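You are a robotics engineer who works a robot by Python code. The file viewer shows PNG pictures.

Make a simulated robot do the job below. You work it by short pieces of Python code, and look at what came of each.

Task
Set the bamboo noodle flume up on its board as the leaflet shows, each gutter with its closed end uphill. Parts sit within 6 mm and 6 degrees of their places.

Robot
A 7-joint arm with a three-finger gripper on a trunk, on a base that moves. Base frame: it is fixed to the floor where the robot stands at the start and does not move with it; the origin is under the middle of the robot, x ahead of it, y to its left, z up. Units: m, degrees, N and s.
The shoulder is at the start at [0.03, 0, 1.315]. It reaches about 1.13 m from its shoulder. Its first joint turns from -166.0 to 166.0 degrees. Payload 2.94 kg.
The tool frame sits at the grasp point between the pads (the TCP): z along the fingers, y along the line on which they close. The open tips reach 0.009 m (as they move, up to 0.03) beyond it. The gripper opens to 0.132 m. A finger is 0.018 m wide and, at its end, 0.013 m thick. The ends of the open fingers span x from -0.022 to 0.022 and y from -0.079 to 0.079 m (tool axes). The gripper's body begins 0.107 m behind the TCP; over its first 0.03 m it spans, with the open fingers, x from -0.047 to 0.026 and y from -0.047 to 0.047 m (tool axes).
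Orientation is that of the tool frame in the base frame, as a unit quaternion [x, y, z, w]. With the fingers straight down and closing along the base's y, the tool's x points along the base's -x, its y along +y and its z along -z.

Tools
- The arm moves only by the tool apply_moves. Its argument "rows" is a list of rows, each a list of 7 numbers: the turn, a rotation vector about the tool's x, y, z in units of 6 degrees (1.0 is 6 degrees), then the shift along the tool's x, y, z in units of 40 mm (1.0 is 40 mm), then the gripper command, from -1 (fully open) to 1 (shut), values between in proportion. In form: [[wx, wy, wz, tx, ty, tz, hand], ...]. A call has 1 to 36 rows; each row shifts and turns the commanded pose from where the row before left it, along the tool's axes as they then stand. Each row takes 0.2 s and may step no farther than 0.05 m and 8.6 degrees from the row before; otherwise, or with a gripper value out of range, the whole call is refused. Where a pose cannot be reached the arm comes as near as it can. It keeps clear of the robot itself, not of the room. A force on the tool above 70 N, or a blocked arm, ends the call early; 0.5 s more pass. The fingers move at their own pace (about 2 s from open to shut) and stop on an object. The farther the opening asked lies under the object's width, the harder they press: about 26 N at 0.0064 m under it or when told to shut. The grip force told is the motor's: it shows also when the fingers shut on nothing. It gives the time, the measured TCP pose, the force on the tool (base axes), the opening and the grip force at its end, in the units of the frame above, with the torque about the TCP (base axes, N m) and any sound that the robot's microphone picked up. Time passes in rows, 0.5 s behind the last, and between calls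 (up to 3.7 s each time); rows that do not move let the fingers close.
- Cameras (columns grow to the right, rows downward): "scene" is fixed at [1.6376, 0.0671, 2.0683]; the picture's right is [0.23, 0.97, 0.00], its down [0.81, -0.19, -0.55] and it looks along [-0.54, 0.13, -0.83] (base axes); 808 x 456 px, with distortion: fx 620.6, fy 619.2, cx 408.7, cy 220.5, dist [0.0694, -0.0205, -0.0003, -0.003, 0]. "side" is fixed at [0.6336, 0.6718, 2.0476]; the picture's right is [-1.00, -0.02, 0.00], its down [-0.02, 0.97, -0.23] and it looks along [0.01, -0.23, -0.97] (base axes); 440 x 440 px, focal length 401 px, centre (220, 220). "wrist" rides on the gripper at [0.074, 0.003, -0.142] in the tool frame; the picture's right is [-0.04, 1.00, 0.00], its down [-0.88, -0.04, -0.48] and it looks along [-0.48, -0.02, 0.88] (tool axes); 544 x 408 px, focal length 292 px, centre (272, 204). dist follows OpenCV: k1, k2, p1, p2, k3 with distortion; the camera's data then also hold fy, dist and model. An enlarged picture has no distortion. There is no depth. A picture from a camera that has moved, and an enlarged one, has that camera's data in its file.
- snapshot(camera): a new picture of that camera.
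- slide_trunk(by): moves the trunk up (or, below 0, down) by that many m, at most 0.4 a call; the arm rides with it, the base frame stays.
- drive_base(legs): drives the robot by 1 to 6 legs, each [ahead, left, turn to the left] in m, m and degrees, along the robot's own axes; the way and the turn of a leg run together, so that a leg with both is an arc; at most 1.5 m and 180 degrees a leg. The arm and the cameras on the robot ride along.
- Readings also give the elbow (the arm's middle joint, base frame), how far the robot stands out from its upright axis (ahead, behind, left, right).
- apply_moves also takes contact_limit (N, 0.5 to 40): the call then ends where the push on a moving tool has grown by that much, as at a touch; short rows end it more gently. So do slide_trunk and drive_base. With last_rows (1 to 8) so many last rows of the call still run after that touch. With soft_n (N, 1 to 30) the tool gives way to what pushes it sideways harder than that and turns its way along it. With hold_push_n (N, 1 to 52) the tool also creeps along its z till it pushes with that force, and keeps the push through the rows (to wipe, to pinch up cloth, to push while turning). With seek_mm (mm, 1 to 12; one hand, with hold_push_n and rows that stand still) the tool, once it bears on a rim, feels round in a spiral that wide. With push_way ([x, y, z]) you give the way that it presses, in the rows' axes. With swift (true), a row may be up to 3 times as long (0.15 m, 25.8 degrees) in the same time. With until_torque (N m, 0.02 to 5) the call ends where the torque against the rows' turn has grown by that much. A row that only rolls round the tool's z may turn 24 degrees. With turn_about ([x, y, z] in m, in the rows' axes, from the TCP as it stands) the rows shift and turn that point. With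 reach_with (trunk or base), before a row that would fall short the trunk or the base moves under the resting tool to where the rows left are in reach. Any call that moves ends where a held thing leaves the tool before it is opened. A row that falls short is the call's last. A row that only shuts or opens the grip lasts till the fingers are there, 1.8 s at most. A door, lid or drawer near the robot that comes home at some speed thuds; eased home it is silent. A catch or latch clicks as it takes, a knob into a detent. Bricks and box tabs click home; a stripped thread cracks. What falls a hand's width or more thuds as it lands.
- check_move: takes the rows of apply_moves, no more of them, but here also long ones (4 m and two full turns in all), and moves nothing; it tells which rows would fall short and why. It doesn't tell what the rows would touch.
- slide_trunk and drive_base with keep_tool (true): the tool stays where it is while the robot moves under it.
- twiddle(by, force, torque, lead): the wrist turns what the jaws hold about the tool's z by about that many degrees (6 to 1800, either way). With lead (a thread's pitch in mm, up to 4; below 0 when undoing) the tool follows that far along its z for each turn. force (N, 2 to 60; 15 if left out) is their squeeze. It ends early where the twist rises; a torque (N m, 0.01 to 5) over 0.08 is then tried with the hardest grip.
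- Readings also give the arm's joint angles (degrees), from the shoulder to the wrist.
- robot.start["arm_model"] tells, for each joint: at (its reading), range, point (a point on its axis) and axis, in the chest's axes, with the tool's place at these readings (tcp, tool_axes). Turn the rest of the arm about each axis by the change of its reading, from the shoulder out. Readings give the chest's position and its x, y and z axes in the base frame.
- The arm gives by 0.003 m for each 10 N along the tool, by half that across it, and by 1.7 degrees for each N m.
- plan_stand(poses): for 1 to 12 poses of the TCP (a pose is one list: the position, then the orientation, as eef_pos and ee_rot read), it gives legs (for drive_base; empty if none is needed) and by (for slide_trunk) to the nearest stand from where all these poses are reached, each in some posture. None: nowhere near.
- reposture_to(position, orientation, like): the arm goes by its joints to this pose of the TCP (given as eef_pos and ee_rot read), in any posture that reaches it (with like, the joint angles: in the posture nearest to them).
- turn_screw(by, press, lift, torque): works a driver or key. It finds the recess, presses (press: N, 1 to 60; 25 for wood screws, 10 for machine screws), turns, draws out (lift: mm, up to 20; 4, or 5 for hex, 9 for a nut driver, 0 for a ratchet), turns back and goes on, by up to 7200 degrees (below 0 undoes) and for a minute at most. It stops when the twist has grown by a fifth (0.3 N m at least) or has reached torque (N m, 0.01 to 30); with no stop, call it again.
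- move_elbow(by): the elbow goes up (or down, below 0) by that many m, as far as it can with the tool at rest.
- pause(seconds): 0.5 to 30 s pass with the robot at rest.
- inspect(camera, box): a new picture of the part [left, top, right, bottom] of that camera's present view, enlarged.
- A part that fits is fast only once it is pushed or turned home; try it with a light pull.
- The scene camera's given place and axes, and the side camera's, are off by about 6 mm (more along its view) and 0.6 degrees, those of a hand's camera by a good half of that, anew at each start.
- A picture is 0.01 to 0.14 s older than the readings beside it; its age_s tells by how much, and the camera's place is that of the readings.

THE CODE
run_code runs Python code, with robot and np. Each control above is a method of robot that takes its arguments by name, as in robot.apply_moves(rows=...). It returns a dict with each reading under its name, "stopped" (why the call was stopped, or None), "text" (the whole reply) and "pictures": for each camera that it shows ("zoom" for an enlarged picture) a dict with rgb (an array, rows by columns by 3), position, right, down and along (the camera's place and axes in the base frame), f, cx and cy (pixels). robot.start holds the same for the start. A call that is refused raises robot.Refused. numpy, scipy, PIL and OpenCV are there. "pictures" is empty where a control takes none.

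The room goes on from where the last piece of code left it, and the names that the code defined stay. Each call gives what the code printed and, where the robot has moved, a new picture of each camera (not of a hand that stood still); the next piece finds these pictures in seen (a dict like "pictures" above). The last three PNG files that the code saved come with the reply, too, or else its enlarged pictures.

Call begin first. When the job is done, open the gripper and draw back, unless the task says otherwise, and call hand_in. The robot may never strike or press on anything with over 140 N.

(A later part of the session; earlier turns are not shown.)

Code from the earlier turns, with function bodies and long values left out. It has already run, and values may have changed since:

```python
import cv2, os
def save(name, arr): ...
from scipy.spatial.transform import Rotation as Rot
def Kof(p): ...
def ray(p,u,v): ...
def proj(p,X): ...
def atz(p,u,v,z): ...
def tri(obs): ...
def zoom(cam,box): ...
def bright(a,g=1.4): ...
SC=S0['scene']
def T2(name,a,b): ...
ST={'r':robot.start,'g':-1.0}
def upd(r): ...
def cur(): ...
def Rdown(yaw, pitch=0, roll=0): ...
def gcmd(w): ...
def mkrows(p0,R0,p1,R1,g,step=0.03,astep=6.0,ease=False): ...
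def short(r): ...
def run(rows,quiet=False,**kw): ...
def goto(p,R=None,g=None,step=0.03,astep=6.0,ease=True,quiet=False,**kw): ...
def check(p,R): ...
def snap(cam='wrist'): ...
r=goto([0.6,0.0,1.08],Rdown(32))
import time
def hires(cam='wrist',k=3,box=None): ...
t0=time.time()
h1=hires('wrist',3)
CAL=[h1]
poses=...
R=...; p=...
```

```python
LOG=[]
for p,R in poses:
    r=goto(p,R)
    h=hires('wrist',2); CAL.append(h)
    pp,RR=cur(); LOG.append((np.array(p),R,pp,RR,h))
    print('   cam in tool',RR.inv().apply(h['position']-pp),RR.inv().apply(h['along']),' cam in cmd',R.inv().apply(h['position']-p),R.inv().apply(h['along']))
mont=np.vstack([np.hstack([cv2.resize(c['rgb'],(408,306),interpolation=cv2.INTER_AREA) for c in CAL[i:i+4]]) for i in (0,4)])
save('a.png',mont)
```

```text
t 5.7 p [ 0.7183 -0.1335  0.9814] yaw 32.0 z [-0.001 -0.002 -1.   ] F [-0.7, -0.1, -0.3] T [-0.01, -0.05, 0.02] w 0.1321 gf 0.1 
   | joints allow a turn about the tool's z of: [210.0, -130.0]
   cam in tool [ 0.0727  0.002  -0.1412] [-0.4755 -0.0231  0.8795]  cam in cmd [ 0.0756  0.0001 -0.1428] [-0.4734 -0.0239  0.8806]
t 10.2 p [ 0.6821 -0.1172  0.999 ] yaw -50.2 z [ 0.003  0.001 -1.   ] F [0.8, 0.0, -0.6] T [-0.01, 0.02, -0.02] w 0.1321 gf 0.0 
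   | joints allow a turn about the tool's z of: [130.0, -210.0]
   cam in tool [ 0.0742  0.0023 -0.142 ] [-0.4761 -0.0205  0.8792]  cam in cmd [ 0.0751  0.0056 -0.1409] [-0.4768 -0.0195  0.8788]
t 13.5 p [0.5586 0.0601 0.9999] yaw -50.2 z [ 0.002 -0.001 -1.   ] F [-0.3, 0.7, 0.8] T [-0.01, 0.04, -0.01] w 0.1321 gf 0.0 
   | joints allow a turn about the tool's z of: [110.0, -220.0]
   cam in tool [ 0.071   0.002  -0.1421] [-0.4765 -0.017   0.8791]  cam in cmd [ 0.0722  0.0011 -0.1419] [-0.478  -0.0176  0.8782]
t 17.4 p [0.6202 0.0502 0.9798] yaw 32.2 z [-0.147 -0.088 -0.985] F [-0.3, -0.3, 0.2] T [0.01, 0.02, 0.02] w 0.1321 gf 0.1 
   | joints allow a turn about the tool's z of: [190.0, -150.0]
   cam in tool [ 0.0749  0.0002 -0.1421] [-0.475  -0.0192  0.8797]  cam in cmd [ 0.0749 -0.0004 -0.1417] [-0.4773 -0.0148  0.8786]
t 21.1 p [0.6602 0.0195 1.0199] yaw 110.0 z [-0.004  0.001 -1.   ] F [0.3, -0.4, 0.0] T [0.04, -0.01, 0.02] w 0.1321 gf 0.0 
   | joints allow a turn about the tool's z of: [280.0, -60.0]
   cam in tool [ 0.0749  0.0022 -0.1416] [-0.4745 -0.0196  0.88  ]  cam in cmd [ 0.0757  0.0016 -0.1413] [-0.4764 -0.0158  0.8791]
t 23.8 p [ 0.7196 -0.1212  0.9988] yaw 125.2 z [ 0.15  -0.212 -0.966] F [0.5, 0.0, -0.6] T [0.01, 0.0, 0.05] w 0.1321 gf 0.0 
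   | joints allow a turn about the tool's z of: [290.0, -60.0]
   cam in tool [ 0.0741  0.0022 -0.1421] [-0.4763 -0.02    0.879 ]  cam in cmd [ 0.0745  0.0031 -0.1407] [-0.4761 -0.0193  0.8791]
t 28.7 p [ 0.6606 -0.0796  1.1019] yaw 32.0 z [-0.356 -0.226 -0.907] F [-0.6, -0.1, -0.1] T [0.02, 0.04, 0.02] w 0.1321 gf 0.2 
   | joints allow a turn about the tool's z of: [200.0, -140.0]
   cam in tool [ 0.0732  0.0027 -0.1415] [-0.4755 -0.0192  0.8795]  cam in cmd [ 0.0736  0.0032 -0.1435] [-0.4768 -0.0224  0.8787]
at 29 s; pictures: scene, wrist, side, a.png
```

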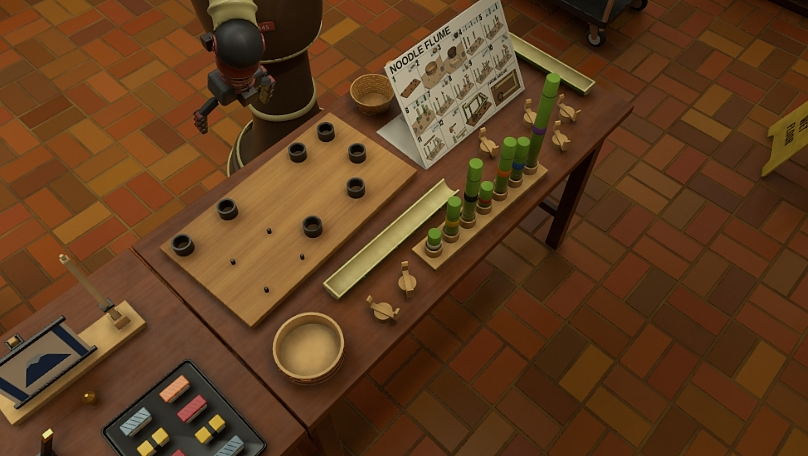

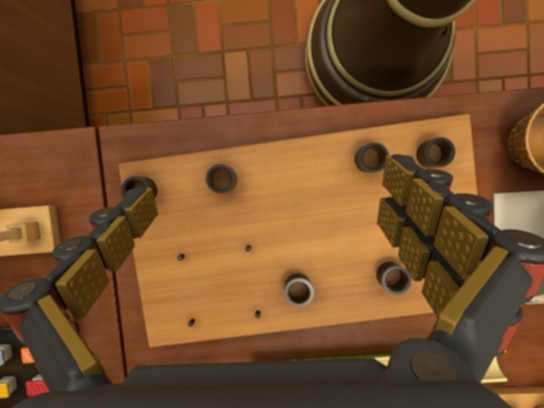

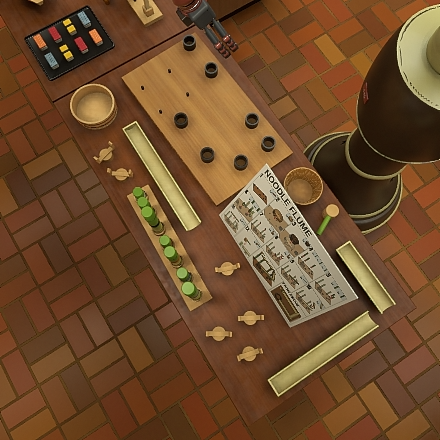

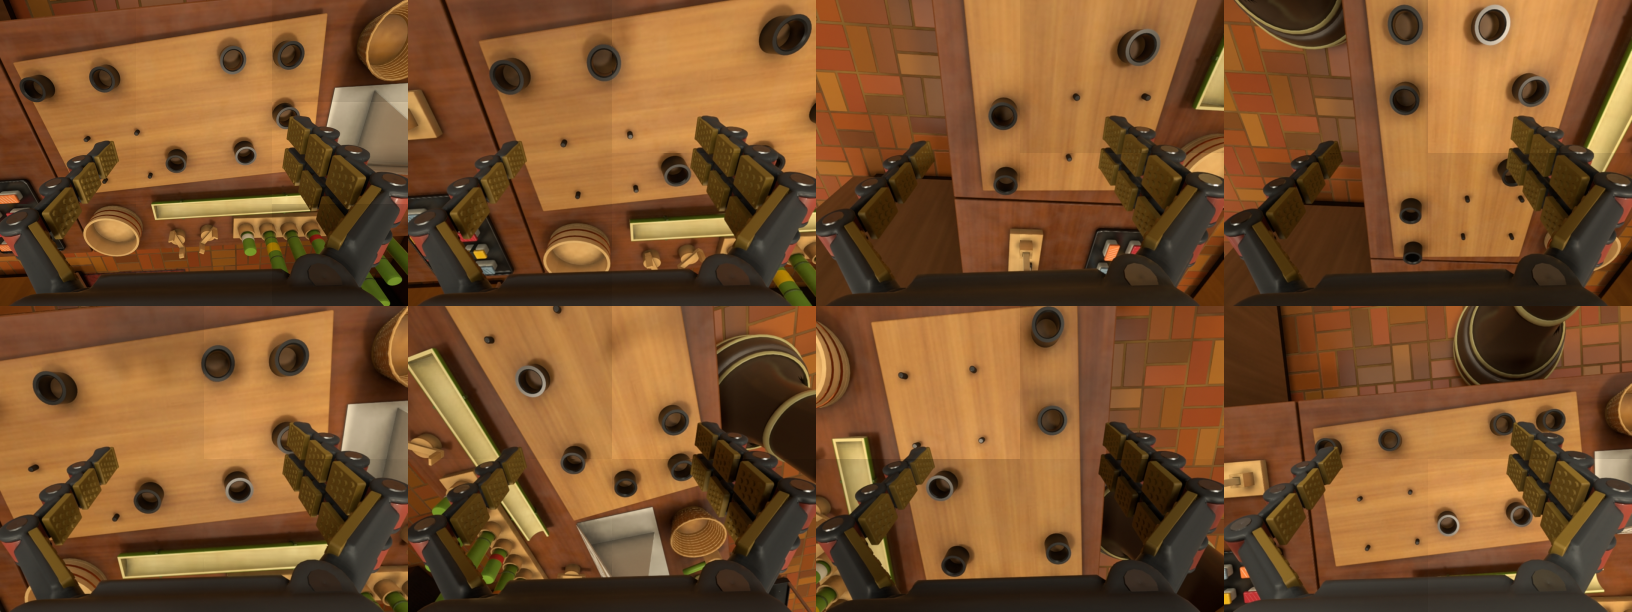

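```python
from scipy.optimize import least_squares
from scipy.ndimage import map_coordinates, gaussian_filter
GM=np.zeros((408,544),np.uint8)
for poly in ([(0,285),(45,262),(50,235),(85,205),(120,185),(156,180),(165,218),(140,255),(112,295),(90,325),(120,365),(140,360),(380,355),(400,335),(425,320),(415,290),(372,230),(378,150),(415,148),(460,170),(498,195),(500,222),(544,225),(544,408),(0,408)],):
    cv2.fillPoly(GM,[np.array(poly,np.int32)],1)
def corr(p,he):
    # he: translation (camera axes), rotation vector (camera axes)
    M=np.stack([p['right'],p['down'],p['along']],1)
    U,_,Vt=np.linalg.svd(M); M=U@Vt
    q=dict(p); q['position']=np.array(p['position'])+M@he[:3]
    M2=M@Rot.from_rotvec(he[3:6]).as_matrix()
    q['right'],q['down'],q['along']=M2.T
    return q
ANG=np.linspace(0,2*np.pi,90,endpoint=False)
def circ(c,r,z): return np.stack([c[0]+r*np.cos(ANG),c[1]+r*np.sin(ANG),np.full_like(ANG,z)],1)
TH=np.linspace(0,2*np.pi,36,endpoint=False); NN=np.stack([np.cos(TH),np.sin(TH)],1)
def support(p,X):
    q=proj(p,X)-0.5   # pixel index coordinates
    d=q@NN.T; i=d.argmax(0)
    return d.max(0),q[i]
def basepix(p,q):
    k=p['f']/292.3
    return np.stack([(q[:,0]-p['cx'])/k+272,(q[:,1]-p['cy'])/k+204],1)
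def edges(p,chan,pts,nn,rng,mask=True,sign=1,mingrad=3):
    s=np.arange(-rng,rng+0.01,0.25); out=[];ok=[]
    for q,n in zip(pts,nn):
        t=np.array([-n[1],n[0]])
        L=q+s[:,None]*n
        inside=(L[:,0].min()>2)&(L[:,1].min()>2)&(L[:,0].max()<chan.shape[1]-3)&(L[:,1].max()<chan.shape[0]-3)
        if inside and mask:
            b=basepix(p,L).astype(int); inside=not GM[np.clip(b[:,1],0,407),np.clip(b[:,0],0,543)].any()
        if not inside: out.append(q);ok.append(False);continue
        v=sum(map_coordinates(chan,[(L+a*t)[:,1],(L+a*t)[:,0]],order=1) for a in (-1,0,1))/3
        g=np.gradient(v,0.25)*sign if sign else np.abs(np.gradient(v,0.25))
        g=gaussian_filter(g,2); i=g.argmax()
        out.append(L[i]);ok.append(g[i]>mingrad and 1<i<len(s)-2)
    return np.array(out),np.array(ok)
names=['purple','black','orange','blue','yellow','red','white']
px={'purple':(130,357),'black':(408,317),'orange':(932,246),'blue':(1165,216),'yellow':(1152,471),'red':(984,622),'white':(704,655)}
x0=np.r_[np.zeros(6),0.775,0.805,0.0235,np.concatenate([atz(h1,*px[n],0.805)[:2] for n in names])]
for c in CAL: c['ch']=gaussian_filter(c['rgb'][...,0].astype(float)-c['rgb'][...,2],0.7)
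def sockX(x,i): c=x[9+2*i:11+2*i]; return np.vstack([circ(c,x[8],x[6]),circ(c,x[8],x[7])])
x=x0.copy()
for it,rng in enumerate([14,8,4,3]):
    obs=[]
    for j,c in enumerate(CAL):
        q=corr(c,x[:6])
        for i in range(7):
            X=sockX(x,i)
            if ((X-q['position'])@q['along']).min()<0.05: continue
            h,pts=support(q,X); e,ok=edges(c,c['ch'],pts,NN,rng)
            if ok.sum()>10: obs.append((j,i,(e*NN).sum(1),ok))
    def res(x):
        qs=[corr(c,x[:6]) for c in CAL]
        return np.concatenate([(support(qs[j],sockX(x,i))[0]-m)[ok] for j,i,m,ok in obs]+[x[:3]/0.004,x[3:6]/0.007])
    s=least_squares(res,x,loss='soft_l1',f_scale=1.0,x_scale=0.001); x=s.x
    print(len(obs),np.sqrt(np.mean(s.fun**2)),np.median(abs(s.fun)),x[:3]*1000,np.degrees(x[3:6]),x[6:9])
print(x[9:].reshape(7,2))
```

```text
41 2.291203518697836 0.8761236675856665 [ 4.7115 -4.0621 -3.676 ] [-0.4368 -0.242   0.0757] [0.7829 0.813  0.0224]
42 1.600254210236355 0.7591085597047602 [ 4.586 -4.496 -3.148] [-0.4617 -0.2364  0.129 ] [0.7826 0.8128 0.0225]
42 1.0987791254213808 0.6725267101951431 [ 4.8462 -4.7954 -2.82  ] [-0.4966 -0.271   0.1304] [0.7829 0.8125 0.0226]
42 0.9872884164184009 0.5859780781617587 [ 4.9896 -5.1206 -2.5108] [-0.5342 -0.2933  0.1162] [0.783  0.8123 0.0227]
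[[ 0.7667 -0.2688]
 [ 0.6854 -0.1616]
 [ 0.5417  0.0278]
 [ 0.4868  0.1098]
 [ 0.5777  0.179 ]
 [ 0.6883  0.1558]
 [ 0.7812  0.0334]]
at 29 s; pictures: none, as the robot has not moved
```

```python
nv=len(CAL); xx=np.r_[x,np.zeros(6*nv)]
def views(xx): return [corr(c,xx[:6]+xx[23+6*j:29+6*j]) for j,c in enumerate(CAL)]
for it,rng in enumerate([4,3,2.5]):
    obs=[];qs=views(xx)
    for j,c in enumerate(CAL):
        q=qs[j]
        for i in range(7):
            X=sockX(xx,i)
            if ((X-q['position'])@q['along']).min()<0.05: continue
            h,pts=support(q,X); e,ok=edges(c,c['ch'],pts,NN,rng)
            if ok.sum()>10: obs.append((j,i,(e*NN).sum(1),ok))
    def res(xx):
        qs=views(xx)
        return np.concatenate([(support(qs[j],sockX(xx,i))[0]-m)[ok]/0.8 for j,i,m,ok in obs]+[xx[:3]/0.004,xx[3:6]/0.007,(xx[23:].reshape(-1,6)/np.array([.0008]*3+[.002]*3)).ravel()])
    s=least_squares(res,xx,loss='soft_l1',f_scale=1.0,x_scale=0.001); xx=s.x
    print(len(obs),np.sqrt(np.mean(s.fun**2)),np.median(abs(s.fun)),xx[:3]*1000,np.degrees(xx[3:6]),xx[6:9])
print(xx[9:23].reshape(7,2))
print(np.c_[xx[23:].reshape(-1,6)[:,:3]*1000,np.degrees(xx[23:].reshape(-1,6)[:,3:])].round(2))
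C=np.linalg.inv(s.jac.T@s.jac); print('sd',np.sqrt(np.diag(C))[:11]*1000)
qs=views(xx)
for j,c in enumerate(CAL):
    pp,RR=c['tcp']; print(RR.inv().apply(qs[j]['position']-pp)*1000, RR.inv().apply(np.array(c['position'])-pp)*1000, RR.inv().apply(qs[j]['along']),RR.inv().apply(qs[j]['right']))
```

```text
42 0.5628044938411226 0.20155671538645947 [ 3.2992 -2.1839 -4.4096] [-0.1888 -0.0692  0.2382] [0.7844 0.8137 0.0227]
44 0.41293216048119114 0.23599661405674155 [ 3.3313 -2.0071 -4.6615] [-0.1827 -0.0748  0.2329] [0.7848 0.814  0.0227]
44 0.3833918914233196 0.27835057260453766 [ 3.3867 -2.0175 -4.7134] [-0.1873 -0.0803  0.2368] [0.7849 0.814  0.0227]
[[ 0.7666 -0.2686]
 [ 0.6854 -0.1615]
 [ 0.5418  0.0279]
 [ 0.4868  0.1104]
 [ 0.5776  0.1793]
 [ 0.6887  0.1558]
 [ 0.7814  0.0335]]
[[-0.28  0.49  0.38 -0.11 -0.02 -0.  ]
 [ 0.93 -0.3   0.06  0.01  0.03  0.  ]
 [ 0.03  0.12  0.09 -0.01 -0.01 -0.03]
 [-0.5  -0.47  0.12 -0.02 -0.03  0.08]
 [ 0.28  0.16  0.23 -0.01 -0.    0.04]
 [ 0.55 -0.36 -0.47  0.01  0.03  0.07]
 [-0.27  0.07 -0.47  0.07  0.   -0.08]
 [-0.33  0.19 -0.14  0.02 -0.01 -0.05]]
sd [0.5629 1.0597 2.2016 0.9701 1.5303 2.9365 2.8312 2.7731 0.0894 0.9533 1.1282]
[  78.2627    5.2323 -144.561 ] [  74.9976    1.9745 -141.4809] [-0.4793 -0.0243  0.8773] [-0.0482  0.9988  0.0013]
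[  76.748     6.5403 -144.2093] [  72.6929    2.0334 -141.2235] [-0.4781 -0.024   0.878 ] [-0.0487  0.9988  0.0008]
[  77.8819    5.9107 -145.1253] [  74.1618    2.3318 -141.9658] [-0.479  -0.0222  0.8775] [-0.0467  0.9989 -0.0002]
[  75.2411    5.0523 -144.9844] [  70.9813    1.9962 -142.1271] [-0.4796 -0.0191  0.8773] [-0.046   0.9989 -0.0034]
[  78.4891    4.0598 -145.1467] [  74.8767    0.242  -142.0834] [-0.478  -0.0208  0.8781] [-0.0468  0.9989 -0.0018]
[  79.2649    6.3495 -144.9904] [  74.8801    2.2257 -141.5523] [-0.4772 -0.0205  0.8786] [-0.0484  0.9988 -0.003 ]
[  78.1253    5.5297 -145.696 ] [  74.0868    2.2281 -142.058 ] [-0.478  -0.0214  0.8781] [-0.0485  0.9988 -0.002 ]
[  76.9685    5.8717 -144.9517] [  73.1969    2.6517 -141.5464] [-0.4781 -0.021   0.8781] [-0.0498  0.9988 -0.0033]
at 29 s; pictures: none, as the robot has not moved
```

```python
HE=xx[:6].copy(); SOCK={n:xx[9+2*i:11+2*i].copy() for i,n in enumerate(names)}
pT=np.array([0.90,-0.05,1.2]); d=pT-SC['position']; d/=np.linalg.norm(d)
yy=np.cross([0,0,-1.],d); yy/=np.linalg.norm(yy); zz=np.cross(d,yy)
RT=Rot.from_matrix(np.stack([d,yy,zz],1)); print(RT.as_matrix(),proj(SC,pT)); print(check(pT,RT))
r=goto(pT,RT)
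def grip(w=None,g=None,n=1,quiet=False):
    g=gcmd(w) if g is None else g; ST['g']=g
    return run([[0,0,0,0,0,0,g]]*n,quiet)
u,v=proj(SC,pT-0.04*zz)[0]
ims=[];FZ=[]
for w in [0.132,0.09,0.06,0.04,0.03,0.0]:
    r=grip(w,n=2); z=zoom('scene',[u-90,v-50,u+90,v+50]); FZ.append((z,cur(),r['grip_width'],hires('wrist',1)))
    im=bright(z['rgb'],1.6).copy(); pp,RR=cur()
    for k in range(-5,4):
        a=proj(z,[pp+RR.apply([0,-0.09,k*0.01]),pp+RR.apply([0,0.09,k*0.01])]).astype(int)
        if k in(0,3,-5): cv2.line(im,tuple(a[0]),tuple(a[1]),(0,255,255),1)
    a=proj(z,[pp+RR.apply([0,0,-0.1]),pp+RR.apply([0,0,0.04])]).astype(int); cv2.line(im,tuple(a[0]),tuple(a[1]),(0,255,255),1)
    ims.append(im[:,150:658])
save('a.png',np.vstack([np.hstack(ims[:3]),np.hstack(ims[3:])]))
```

```text
[[-0.644  -0.1568  0.7488]
 [-0.1022  0.9876  0.1189]
 [-0.7581  0.     -0.6521]] [[249.8327 166.8292]]
every row is in reach
t 32.4 p [ 0.9005 -0.0503  1.1986] yaw 8.7 z [ 0.745  0.115 -0.657] F [0.4, -0.1, 1.0] T [0.01, -0.04, 0.03] w 0.1321 gf 0.0 
   | joints allow a turn about the tool's z of: [270.0, -140.0]
t 32.8 p [ 0.9003 -0.0502  1.1985] yaw 8.9 z [ 0.745  0.118 -0.656] F [-0.3, -0.4, -1.0] T [-0.01, 0.0, 0.01] w 0.1321 gf 0.0 
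   | mean force: [0.39, 0.06, -0.1]
   | joints allow a turn about the tool's z of: [270.0, -140.0]
t 34.2 p [ 0.9    -0.0499  1.1981] yaw 8.9 z [ 0.747  0.115 -0.655] F [0.3, -0.2, 0.0] T [-0.03, -0.02, -0.03] w 0.0905 gf 0.1 
   | mean force: [-0.03, 0.12, -0.04]
   | joints allow a turn about the tool's z of: [270.0, -140.0]
t 35.6 p [ 0.9    -0.051   1.1998] yaw 9.0 z [ 0.746  0.121 -0.655] F [-0.4, 0.5, -0.4] T [0.0, 0.01, 0.0] w 0.0603 gf 0.0 
   | mean force: [0.21, -0.03, 0.0]
   | joints allow a turn about the tool's z of: [270.0, -140.0]
t 36.8 p [ 0.9006 -0.0487  1.199 ] yaw 9.0 z [ 0.746  0.121 -0.655] F [0.2, 0.4, 0.7] T [-0.01, 0.01, 0.01] w 0.0397 gf 0.1 
   | mean force: [0.07, -0.08, 0.06]
   | joints allow a turn about the tool's z of: [270.0, -140.0]
t 38.0 p [ 0.9005 -0.049   1.199 ] yaw 8.9 z [ 0.749  0.12  -0.652] F [-0.2, 0.0, 0.0] T [-0.03, 0.0, 0.02] w 0.0298 gf 0.0 
   | mean force: [-0.16, -0.03, -0.16]
   | joints allow a turn about the tool's z of: [270.0, -140.0]
t 39.2 p [ 0.8998 -0.0512  1.1991] yaw 9.1 z [ 0.748  0.12  -0.653] F [0.3, -0.1, -0.3] T [0.0, 0.0, 0.02] w 0.0002 gf 18.9 
   | mean force: [-0.12, 0.02, -0.06]
   | joints allow a turn about the tool's z of: [270.0, -140.0]
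at 39 s; pictures: scene, wrist, side, a.png
```

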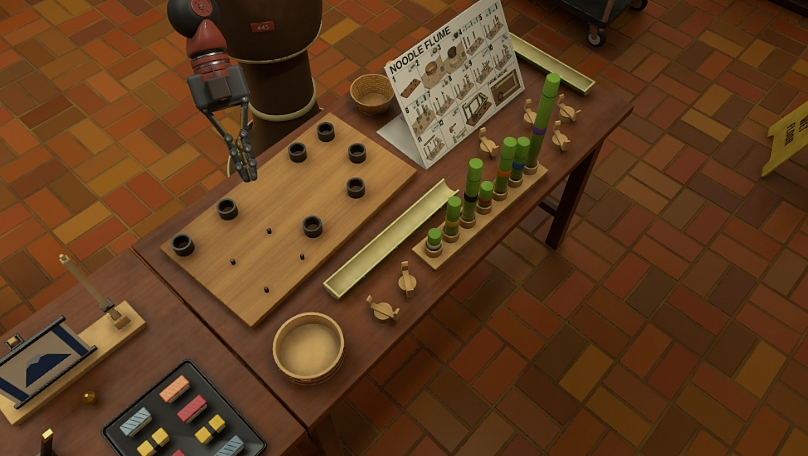

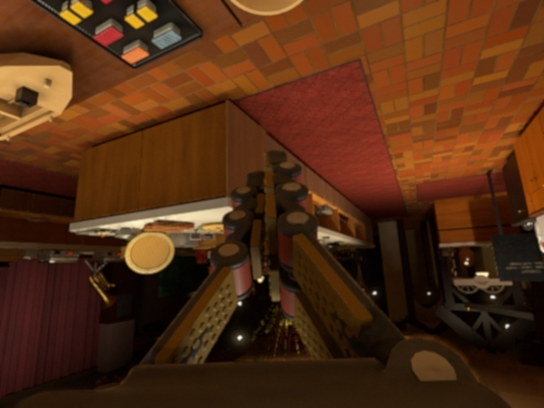

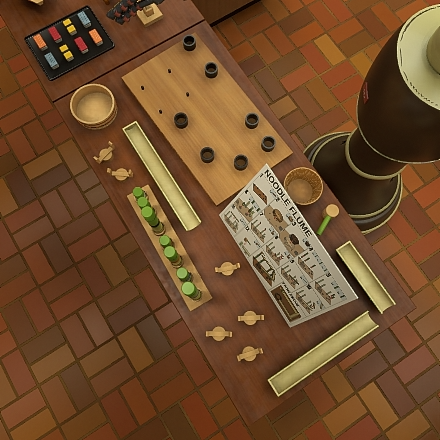

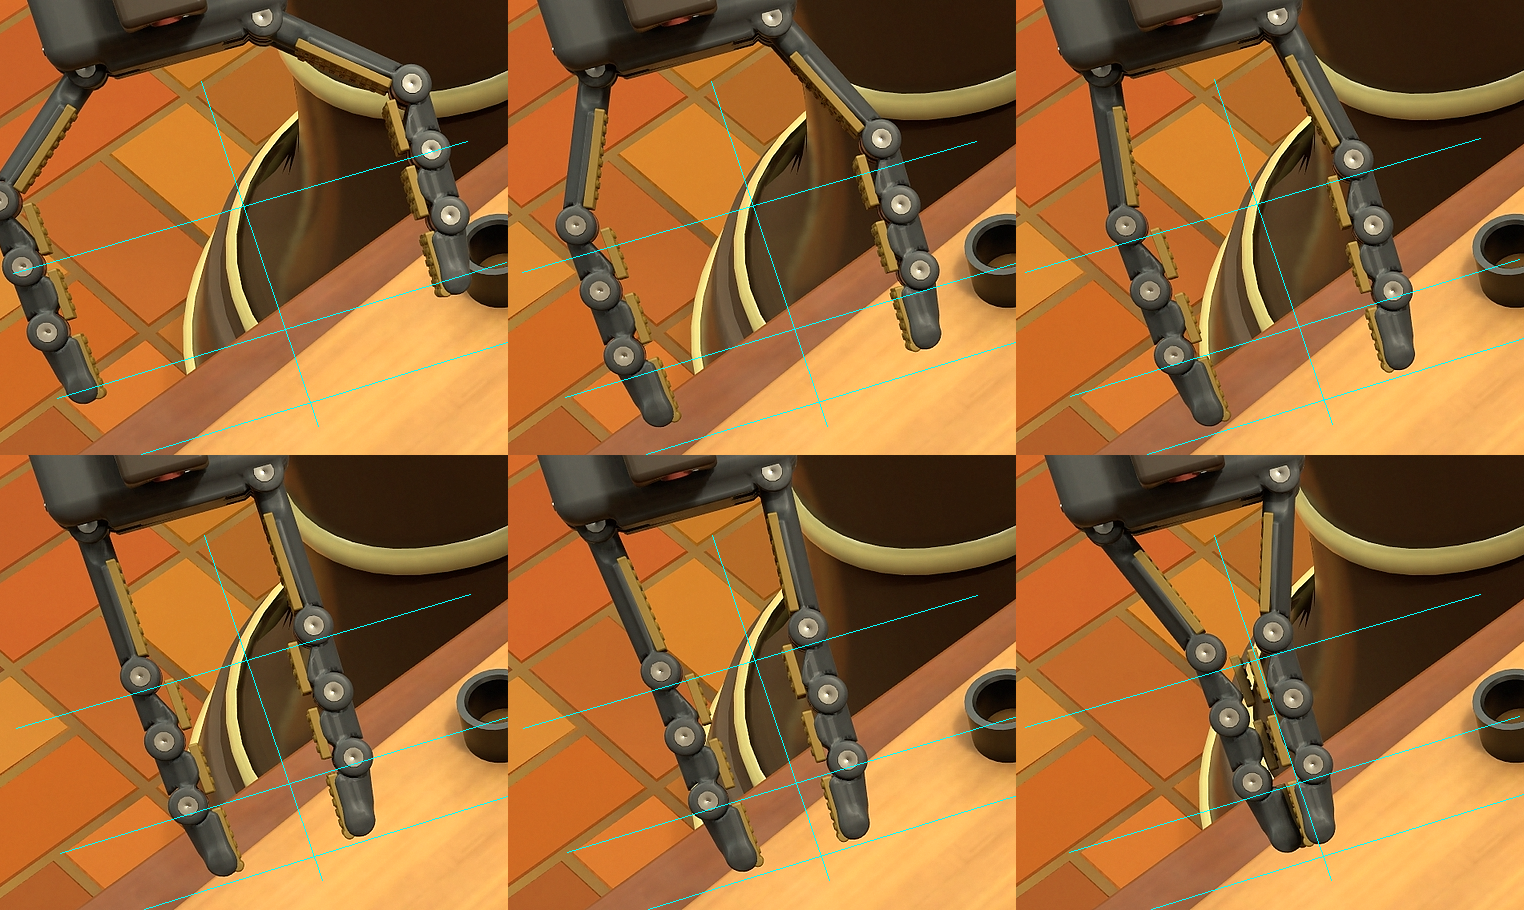

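```python
def tipz(w):
    s=(w/2+0.0105-0.034)/0.056; return 0.030-0.056*(1-np.sqrt(1-s*s))
CAMT=np.mean([c['tcp'][1].inv().apply(np.array(c['position'])-c['tcp'][0]) for c in CAL],0)
CAMR=Rot.concatenate([c['tcp'][1].inv()*Rot.from_matrix(np.stack([c['right'],c['down'],c['along']],1)) for c in CAL]).mean()
print(CAMT,CAMR.as_matrix())
def toolfromcam(c):
    R=Rot.from_matrix(np.stack([c['right'],c['down'],c['along']],1))*CAMR.inv()
    return np.array(c['position'])-R.apply(CAMT),R
goto([0.68,0.0,1.0],Rdown(37),g=-1)
goto([0.68,0.0,0.815],Rdown(37))
r=goto([0.68,0.0,0.775],step=0.002,ease=False,contact_limit=3)
r=upd(robot.pause(seconds=1)); short(r)
print(toolfromcam(snap())[0])
```

```text
[ 0.0737  0.002  -0.1418] [[-0.0436 -0.8786 -0.4755]
 [ 0.9991 -0.0386 -0.0201]
 [-0.0007 -0.476   0.8795]]
t 42.6 p [0.6811 0.0025 0.9987] yaw 36.8 z [ 0.003  0.003 -1.   ] F [-0.2, 0.0, 0.7] T [0.01, 0.02, 0.0] w 0.132 gf 0.0 
   | joints allow a turn about the tool's z of: [200.0, -130.0]
t 45.1 p [0.6778 0.0008 0.8159] yaw 37.1 z [-0.006 -0.    -1.   ] F [0.3, -0.5, -0.8] T [-0.01, 0.0, -0.02] w 0.132 gf 0.1 
   | joints allow a turn about the tool's z of: [210.0, -130.0]
t 48.5 p [ 0.6811 -0.0012  0.7914] yaw 37.1 z [-0.006 -0.    -1.   ] F [0.3, 0.6, 0.5] T [0.0, -0.02, 0.03] w 0.132 gf 0.1 STOP:stopped in row 15: the force on the tool changed by as much as was asked; the commanded pose now lies on the row's line, as far along as the tool got
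   | joints allow a turn about the tool's z of: [210.0, -130.0]
   | stopped in row 15: the force on the tool changed by as much as was asked; the commanded pose now lies on the row's line, as far along as the tool got
t 49.5 p [ 0.6809 -0.0012  0.7915] yaw 37.1 z [-0.006 -0.    -1.   ] F [0.2, 0.4, 0.3] T [-0.03, -0.01, -0.01] w 0.132 gf 0.1 
   | mean force: [0.05, 0.09, 0.3]
[ 0.6806 -0.0021  0.7908]
at 50 s; pictures: scene, wrist, side
```

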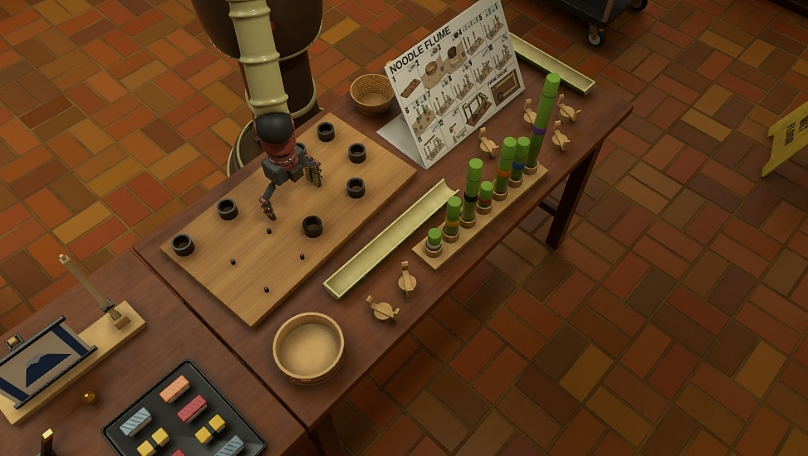

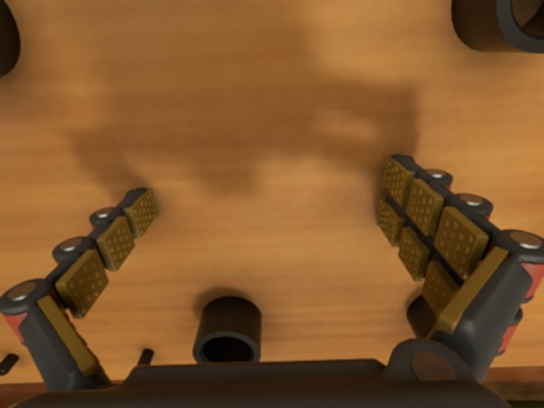

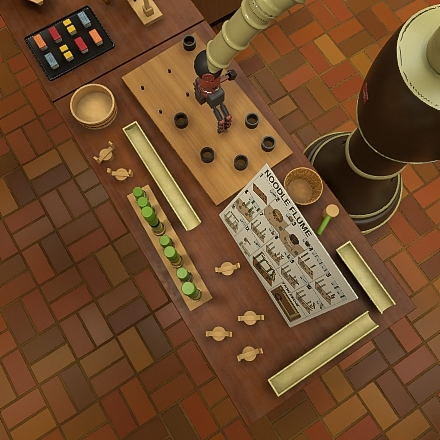

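```python
def blend(a,b,k):
    return a[0]+k*(b[0]-a[0]), a[1]*Rot.from_rotvec((a[1].inv()*b[1]).as_rotvec()*k)
def meas(r): return np.array(r['eef_pos'],float), Rot.from_quat(r['ee_rot'])
ST['est']=meas(ST['r'])
def cur(): return ST['est']
def upd(r,pred=None):
    ST['r']=r; m=meas(r)
    if pred is not None and not r['stopped'] and np.linalg.norm(m[0]-pred[0])<0.005 and (m[1].inv()*pred[1]).magnitude()<0.02:
        ST['est']=blend(pred,m,0.25)
    else: ST['est']=m
    return r
def predict(rows):
    p,R=cur()
    for w in rows:
        p=p+R.apply(np.array(w[3:6])*0.04); R=R*Rot.from_rotvec(np.radians(np.array(w[:3])*6))
    return p,R
def run(rows,quiet=False,**kw):
    for i in range(0,len(rows),36):
        pr=predict(rows[i:i+36])
        r=upd(robot.apply_moves(rows=rows[i:i+36],**kw),pr)
        if r['stopped']: break
    if not quiet or r['stopped']: short(r)
    return r
def short(r):
    p,R=meas(r); M=R.as_matrix()
    print('t',r['t'],'p',p,'yaw %.1f'%np.degrees(np.arctan2(-M[0,1],M[1,1])),'z',M[:,2].round(3),'F',r['contact_force'],'T',r['torque'],'w',r['grip_width'],'gf',r['grasp_force'])
    known=('t:','eef_pos','ee_rot','contact_force','torque','grip_width','grasp_force','joint angles','elbow','trunk travel','robot x','stands out','chest','joints allow')
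    for l in r['text'].split('\n'):
        if l.strip() and not l.startswith(known): print('   |',l)
def look(k=2,box=None):
    h=hires('wrist',k,box) if k>1 else snap()
    ST['est']=blend(cur(),toolfromcam(h),0.6)
    h=dict(h); h['raw']={a:h[a] for a in ('position','right','down','along')}
    q=corr(h,HE); q['tcp']=cur(); return q
def wait(s=1.0):
    r=upd(robot.pause(seconds=s),cur()); return r
goto([0.68,0.0,1.05],Rdown(37))
def res(xx):
    qs=views(xx)
    return np.concatenate([(support(qs[j],sockX(xx,i))[0]-m)[ok]/0.8 for j,i,m,ok in obs]+[xx[:3]/0.004,xx[3:6]/0.007,(xx[23:].reshape(-1,6)/np.array([.0005]*3+[.001]*3)).ravel(),[(xx[6]-0.782)/0.0007]])
s=least_squares(res,xx,x_scale=0.001); xx=s.x
print(xx[:3]*1000,np.degrees(xx[3:6]),xx[6:9]); HE=xx[:6].copy(); SOCK={n:xx[9+2*i:11+2*i].copy() for i,n in enumerate(names)}; print(SOCK)
q=corr(CAL[0],HE)
ZB=0.782; ZT=0.764
a=atz(q,0,88,ZT); b=atz(q,920,2,ZT); print('table edge',a,b,np.degrees(np.arctan2(*(b-a)[1::-1])))
ang=np.arctan2(*(b-a)[1::-1]); ET=np.array([np.cos(ang),np.sin(ang),0]); EN=np.array([ET[1],-ET[0],0])
print('n of edge',a@EN)
q7=corr(CAL[7],HE)
print('table left end',atz(q7,200,256,ZT)@ET, 'cabinet',[(atz(q7,u,v,z)@ET,atz(q7,u,v,z)@EN) for u,v in[(150,10),(165,245)] for z in (0,0.1,0.8)])
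print('board corners',[atz(q,u,v,ZB) for u,v in [(55,251),(1309,55)]])
```

```text
t 52.4 p [0.6781 0.0016 1.0514] yaw 37.0 z [ 0.001 -0.002 -1.   ] F [0.9, -0.8, 0.1] T [0.04, 0.04, 0.03] w 0.132 gf 0.1
[ 3.4865 -2.9624 -3.2304] [-0.207  -0.0984  0.2584] [0.7823 0.8116 0.0228]
{'purple': array([ 0.7667, -0.2692]), 'black': array([ 0.6854, -0.1618]), 'orange': array([0.5416, 0.028 ]), 'blue': array([0.4865, 0.1107]), 'yellow': array([0.5775, 0.1797]), 'red': array([0.6888, 0.1561]), 'white': array([0.7817, 0.0335])}
table edge [ 0.6936 -0.3681  0.764 ] [ 0.4632 -0.0222  0.764 ] 123.67488429341054
n of edge 0.37312314866541746
table left end -0.7213936650713975 cabinet [(np.float64(-1.220786054157909), np.float64(-0.32252155286940526)), (np.float64(-1.157864568211019), np.float64(-0.25776372809945575)), (np.float64(-0.7174141665827886), np.float64(0.19554104529018948)), (np.float64(-1.2471123077243744), np.float64(0.1634884233637963)), (np.float64(-1.182108166917988), np.float64(0.18979827693988505)), (np.float64(-0.727079181273284), np.float64(0.3739672519725066))]
board corners [array([ 0.7463, -0.3257,  0.782 ]), array([0.4006, 0.1318, 0.782 ])]
at 52 s; pictures: scene, wrist, side
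```

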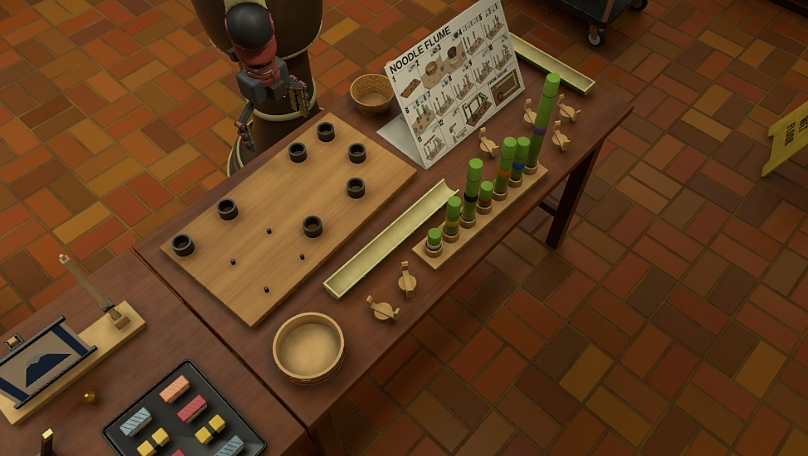

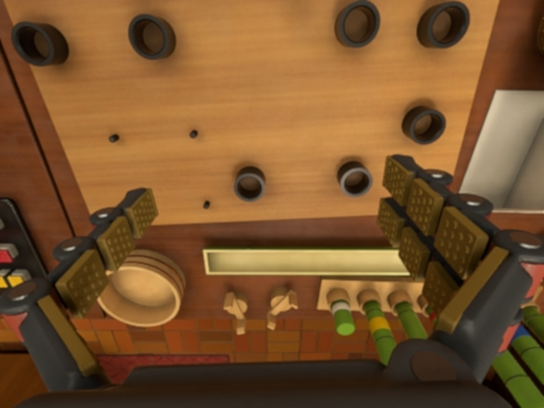

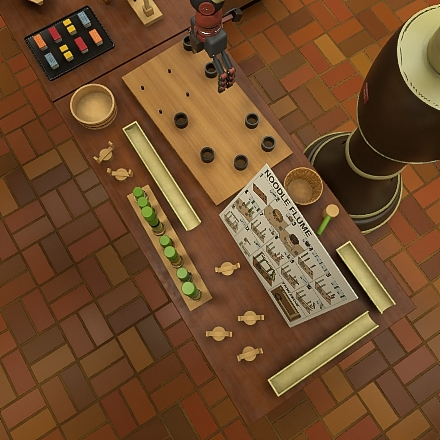

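```python
HEAD=np.degrees(np.arctan2(EN[1],EN[0]))
def nt(p): p=np.array(p); return np.array([p[0]*EN[0]+p[1]*EN[1],p[0]*ET[0]+p[1]*ET[1]])
def NT(n,t,z): return n*EN+t*ET+np.array([0,0,z])
def driveto(n,t,head=None,**kw):
    x,y,h=ST['r']['robot x, y, heading']; head=HEAD if head is None else head
    d=NT(n,t,0)[:2]-np.array([x,y]); c,s=np.cos(np.radians(h)),np.sin(np.radians(h))
    legs=[[float(c*d[0]+s*d[1]),float(-s*d[0]+c*d[1]),0.0]]
    if abs(head-h)>1.5: legs.append([0,0,float(head-h)])
    r=upd(robot.drive_base(legs=legs,**kw)); short(r)
    b=r['robot x, y, heading']; print('base n,t',nt(b),'head',b[2],'out',r['stands out']); return r
goto([0.55,0.0,1.22],Rdown(0))
r=driveto(0.055,-0.35)
```

```text
t 55.0 p [0.5499 0.0036 1.2198] yaw -0.3 z [-0.002 -0.006 -1.   ] F [-0.5, 0.8, -0.5] T [0.02, 0.01, 0.01] w 0.132 gf 0.0
t 59.3 p [0.6929 0.0466 1.2184] yaw 33.6 z [-0.002 -0.001 -1.   ] F [-0.4, -0.4, -0.1] T [-0.01, 0.01, 0.0] w 0.132 gf 0.0
base n,t [ 0.0533 -0.3511] head 34.0 out [0.6, 0.272, 0.275, 0.27]
at 59 s; pictures: scene, wrist, side
```

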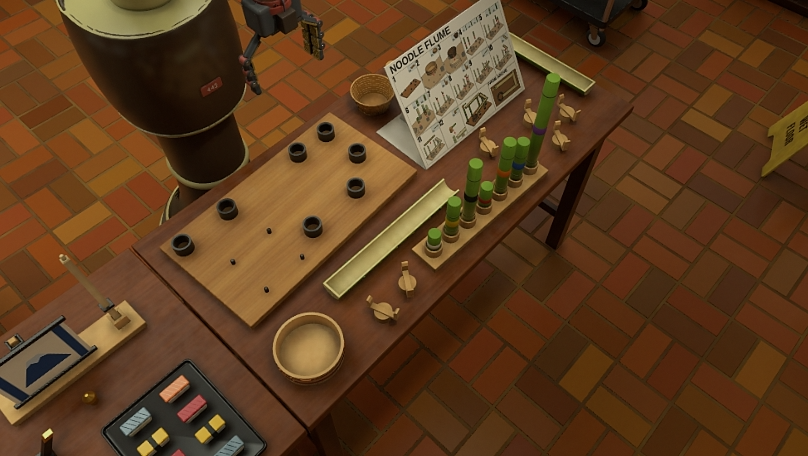

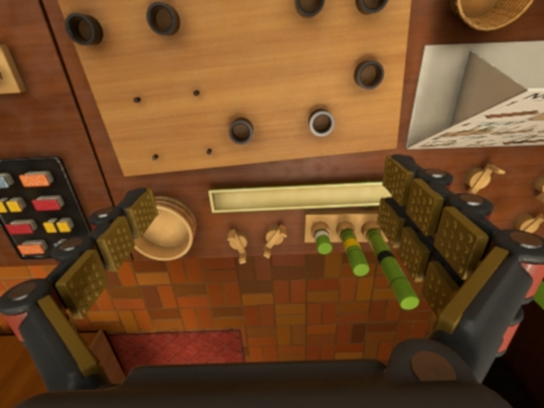

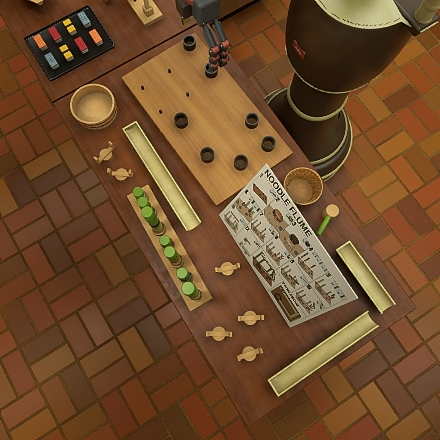

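```python
def chanRB(c): return gaussian_filter(c['rgb'][...,0].astype(float)-c['rgb'][...,2],0.7)
def fitsock(q,nm,c0=None,rngs=(8,4,2.5),mask=True):
    ch=chanRB(q); c=np.array(SOCK[nm] if c0 is None else c0,float)
    mk=lambda c: np.vstack([circ(c,0.0228,0.7823),circ(c,0.0228,0.8116)])
    if ((mk(c)-q['position'])@q['along']).min()<0.05: return None
    for rng in rngs:
        h,pts=support(q,mk(c)); e,ok=edges(q,ch,pts,NN,rng,mask)
        if ok.sum()<14: return None
        m=(e*NN).sum(1)
        s=least_squares(lambda c:(support(q,mk(c))[0]-m)[ok],c,loss='soft_l1',f_scale=0.5,x_scale=0.001); c=s.x
    return c,np.median(abs(s.fun)),int(ok.sum())
def sockcheck(q):
    for n in names:
        f=fitsock(q,n)
        if f: print(n,((f[0]-SOCK[n])*1000).round(1),round(f[1],2),f[2])
def draw(q,curves,col=(0,255,255),img=None):
    im=(q['rgb'] if img is None else img).copy()
    for X in curves:
        X=np.atleast_2d(X); a=proj(q,X)-0.5
        if len(a)==1: cv2.drawMarker(im,tuple(a[0].round().astype(int)),col,cv2.MARKER_CROSS,9,1)
        else: cv2.polylines(im,[(a*16).round().astype(np.int32)],False,col,1,cv2.LINE_AA,4)
    return im
p1=NT(0.70,-0.55,0.98); print(check(p1,Rdown(HEAD)))
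goto(p1,Rdown(HEAD)); qa=look(2); sockcheck(qa); save('a.png',qa['rgb'])
print(ST['r']['joint angles'])
```

```text
every row is in reach
t 63.2 p [ 0.8889 -0.0683  0.9807] yaw 33.6 z [-0.002  0.001 -1.   ] F [0.2, -0.4, -0.1] T [0.0, 0.01, 0.01] w 0.132 gf 0.2
red [ 1.2 -1.3] 0.16 15
white [ 0.9 -1. ] 0.24 36
[18.3, 34.1, 33.9, 72.5, 0.3, 39.3, -18.3]
at 63 s; pictures: scene, wrist, side, a.png
```

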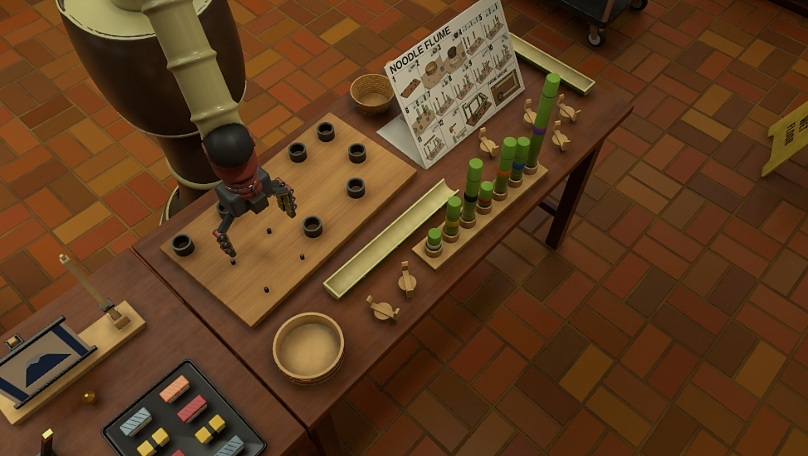

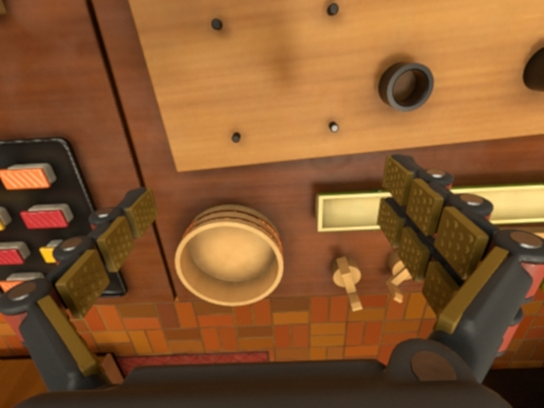

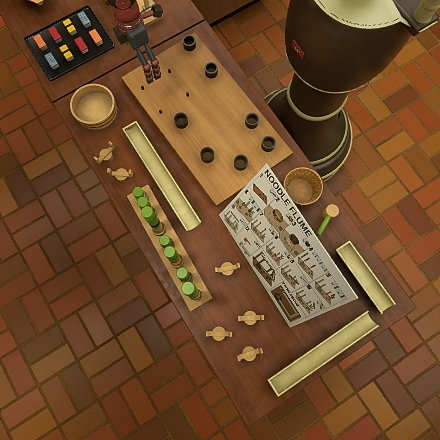

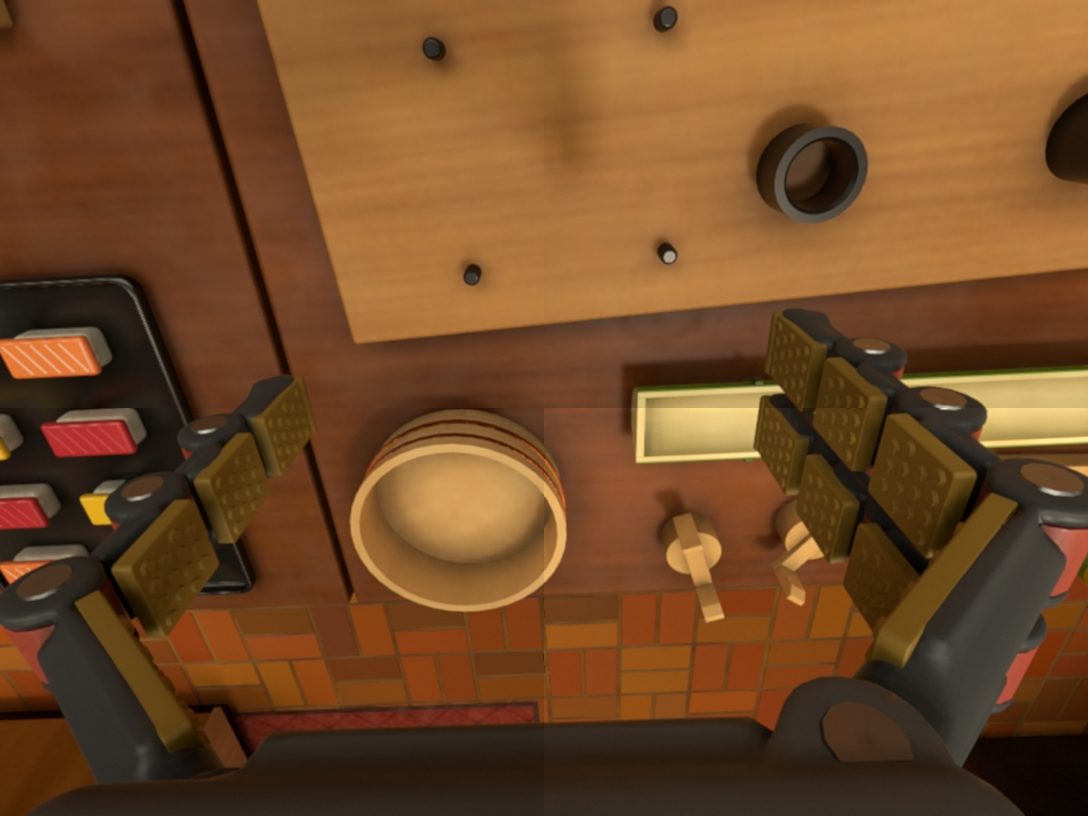

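```python
CV=views(xx)
pins0=[atz(qa,u,v,0.79)[:2] for u,v in [(433,48),(665,18),(472,274),(667,253)]]
y=np.r_[0.004,0.794,np.concatenate(pins0)]
VV=CV+[qa]; qa['ch']=chanRB(qa)
pinX=lambda y,i: np.vstack([circ(y[2+2*i:4+2*i],y[0],0.7823),circ(y[2+2*i:4+2*i],y[0],y[1])])
for rng in (6,3,2):
    ob=[]
    for j,q in enumerate(VV):
        for i in range(4):
            X=pinX(y,i)
            if ((X-q['position'])@q['along']).min()<0.05: continue
            h,pts=support(q,X); e,ok=edges(q,q['ch'],pts,NN,rng)
            if ok.sum()>20: ob.append((j,i,(e*NN).sum(1),ok))
    s=least_squares(lambda y:np.concatenate([(support(VV[j],pinX(y,i))[0]-m)[ok] for j,i,m,ok in ob]),y,loss='soft_l1',f_scale=.5,x_scale=.001); y=s.x
PINS=y[2:].reshape(4,2); TUBT=PINS.mean(0); print(y[:2],PINS,TUBT,np.linalg.norm(PINS-TUBT,axis=1),np.median(abs(s.fun)))
r=upd(robot.slide_trunk(by=-0.08)); short(r)
p1=NT(0.83,-0.58,0.93); print(check(p1,Rdown(HEAD-10)))
goto(p1,Rdown(HEAD-10)); qb=look(2); save('a.png',qb['rgb'])
print(ST['r']['joint angles'])
```

```text
[0.0044 0.794 ] [[ 0.833  -0.1609]
 [ 0.7647 -0.0708]
 [ 0.923  -0.0929]
 [ 0.8548 -0.0027]] [ 0.8439 -0.0818] [0.0798 0.08   0.0799 0.0799] 0.2187873614099658
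t 64.8 p [ 0.8886 -0.067   0.9022] yaw 33.6 z [-0.001  0.002 -1.   ] F [0.1, -0.3, 0.3] T [-0.03, -0.03, 0.0] w 0.132 gf 0.1
every row is in reach
t 66.9 p [ 1.0108 -0.0224  0.9314] yaw 23.8 z [-0.002 -0.002 -1.   ] F [-0.6, 0.1, 0.4] T [-0.03, 0.02, -0.01] w 0.132 gf 0.0
[17.5, 52.8, 20.9, 49.3, 0.0, 56.7, -7.3]
at 67 s; pictures: scene, wrist, side, a.png
```

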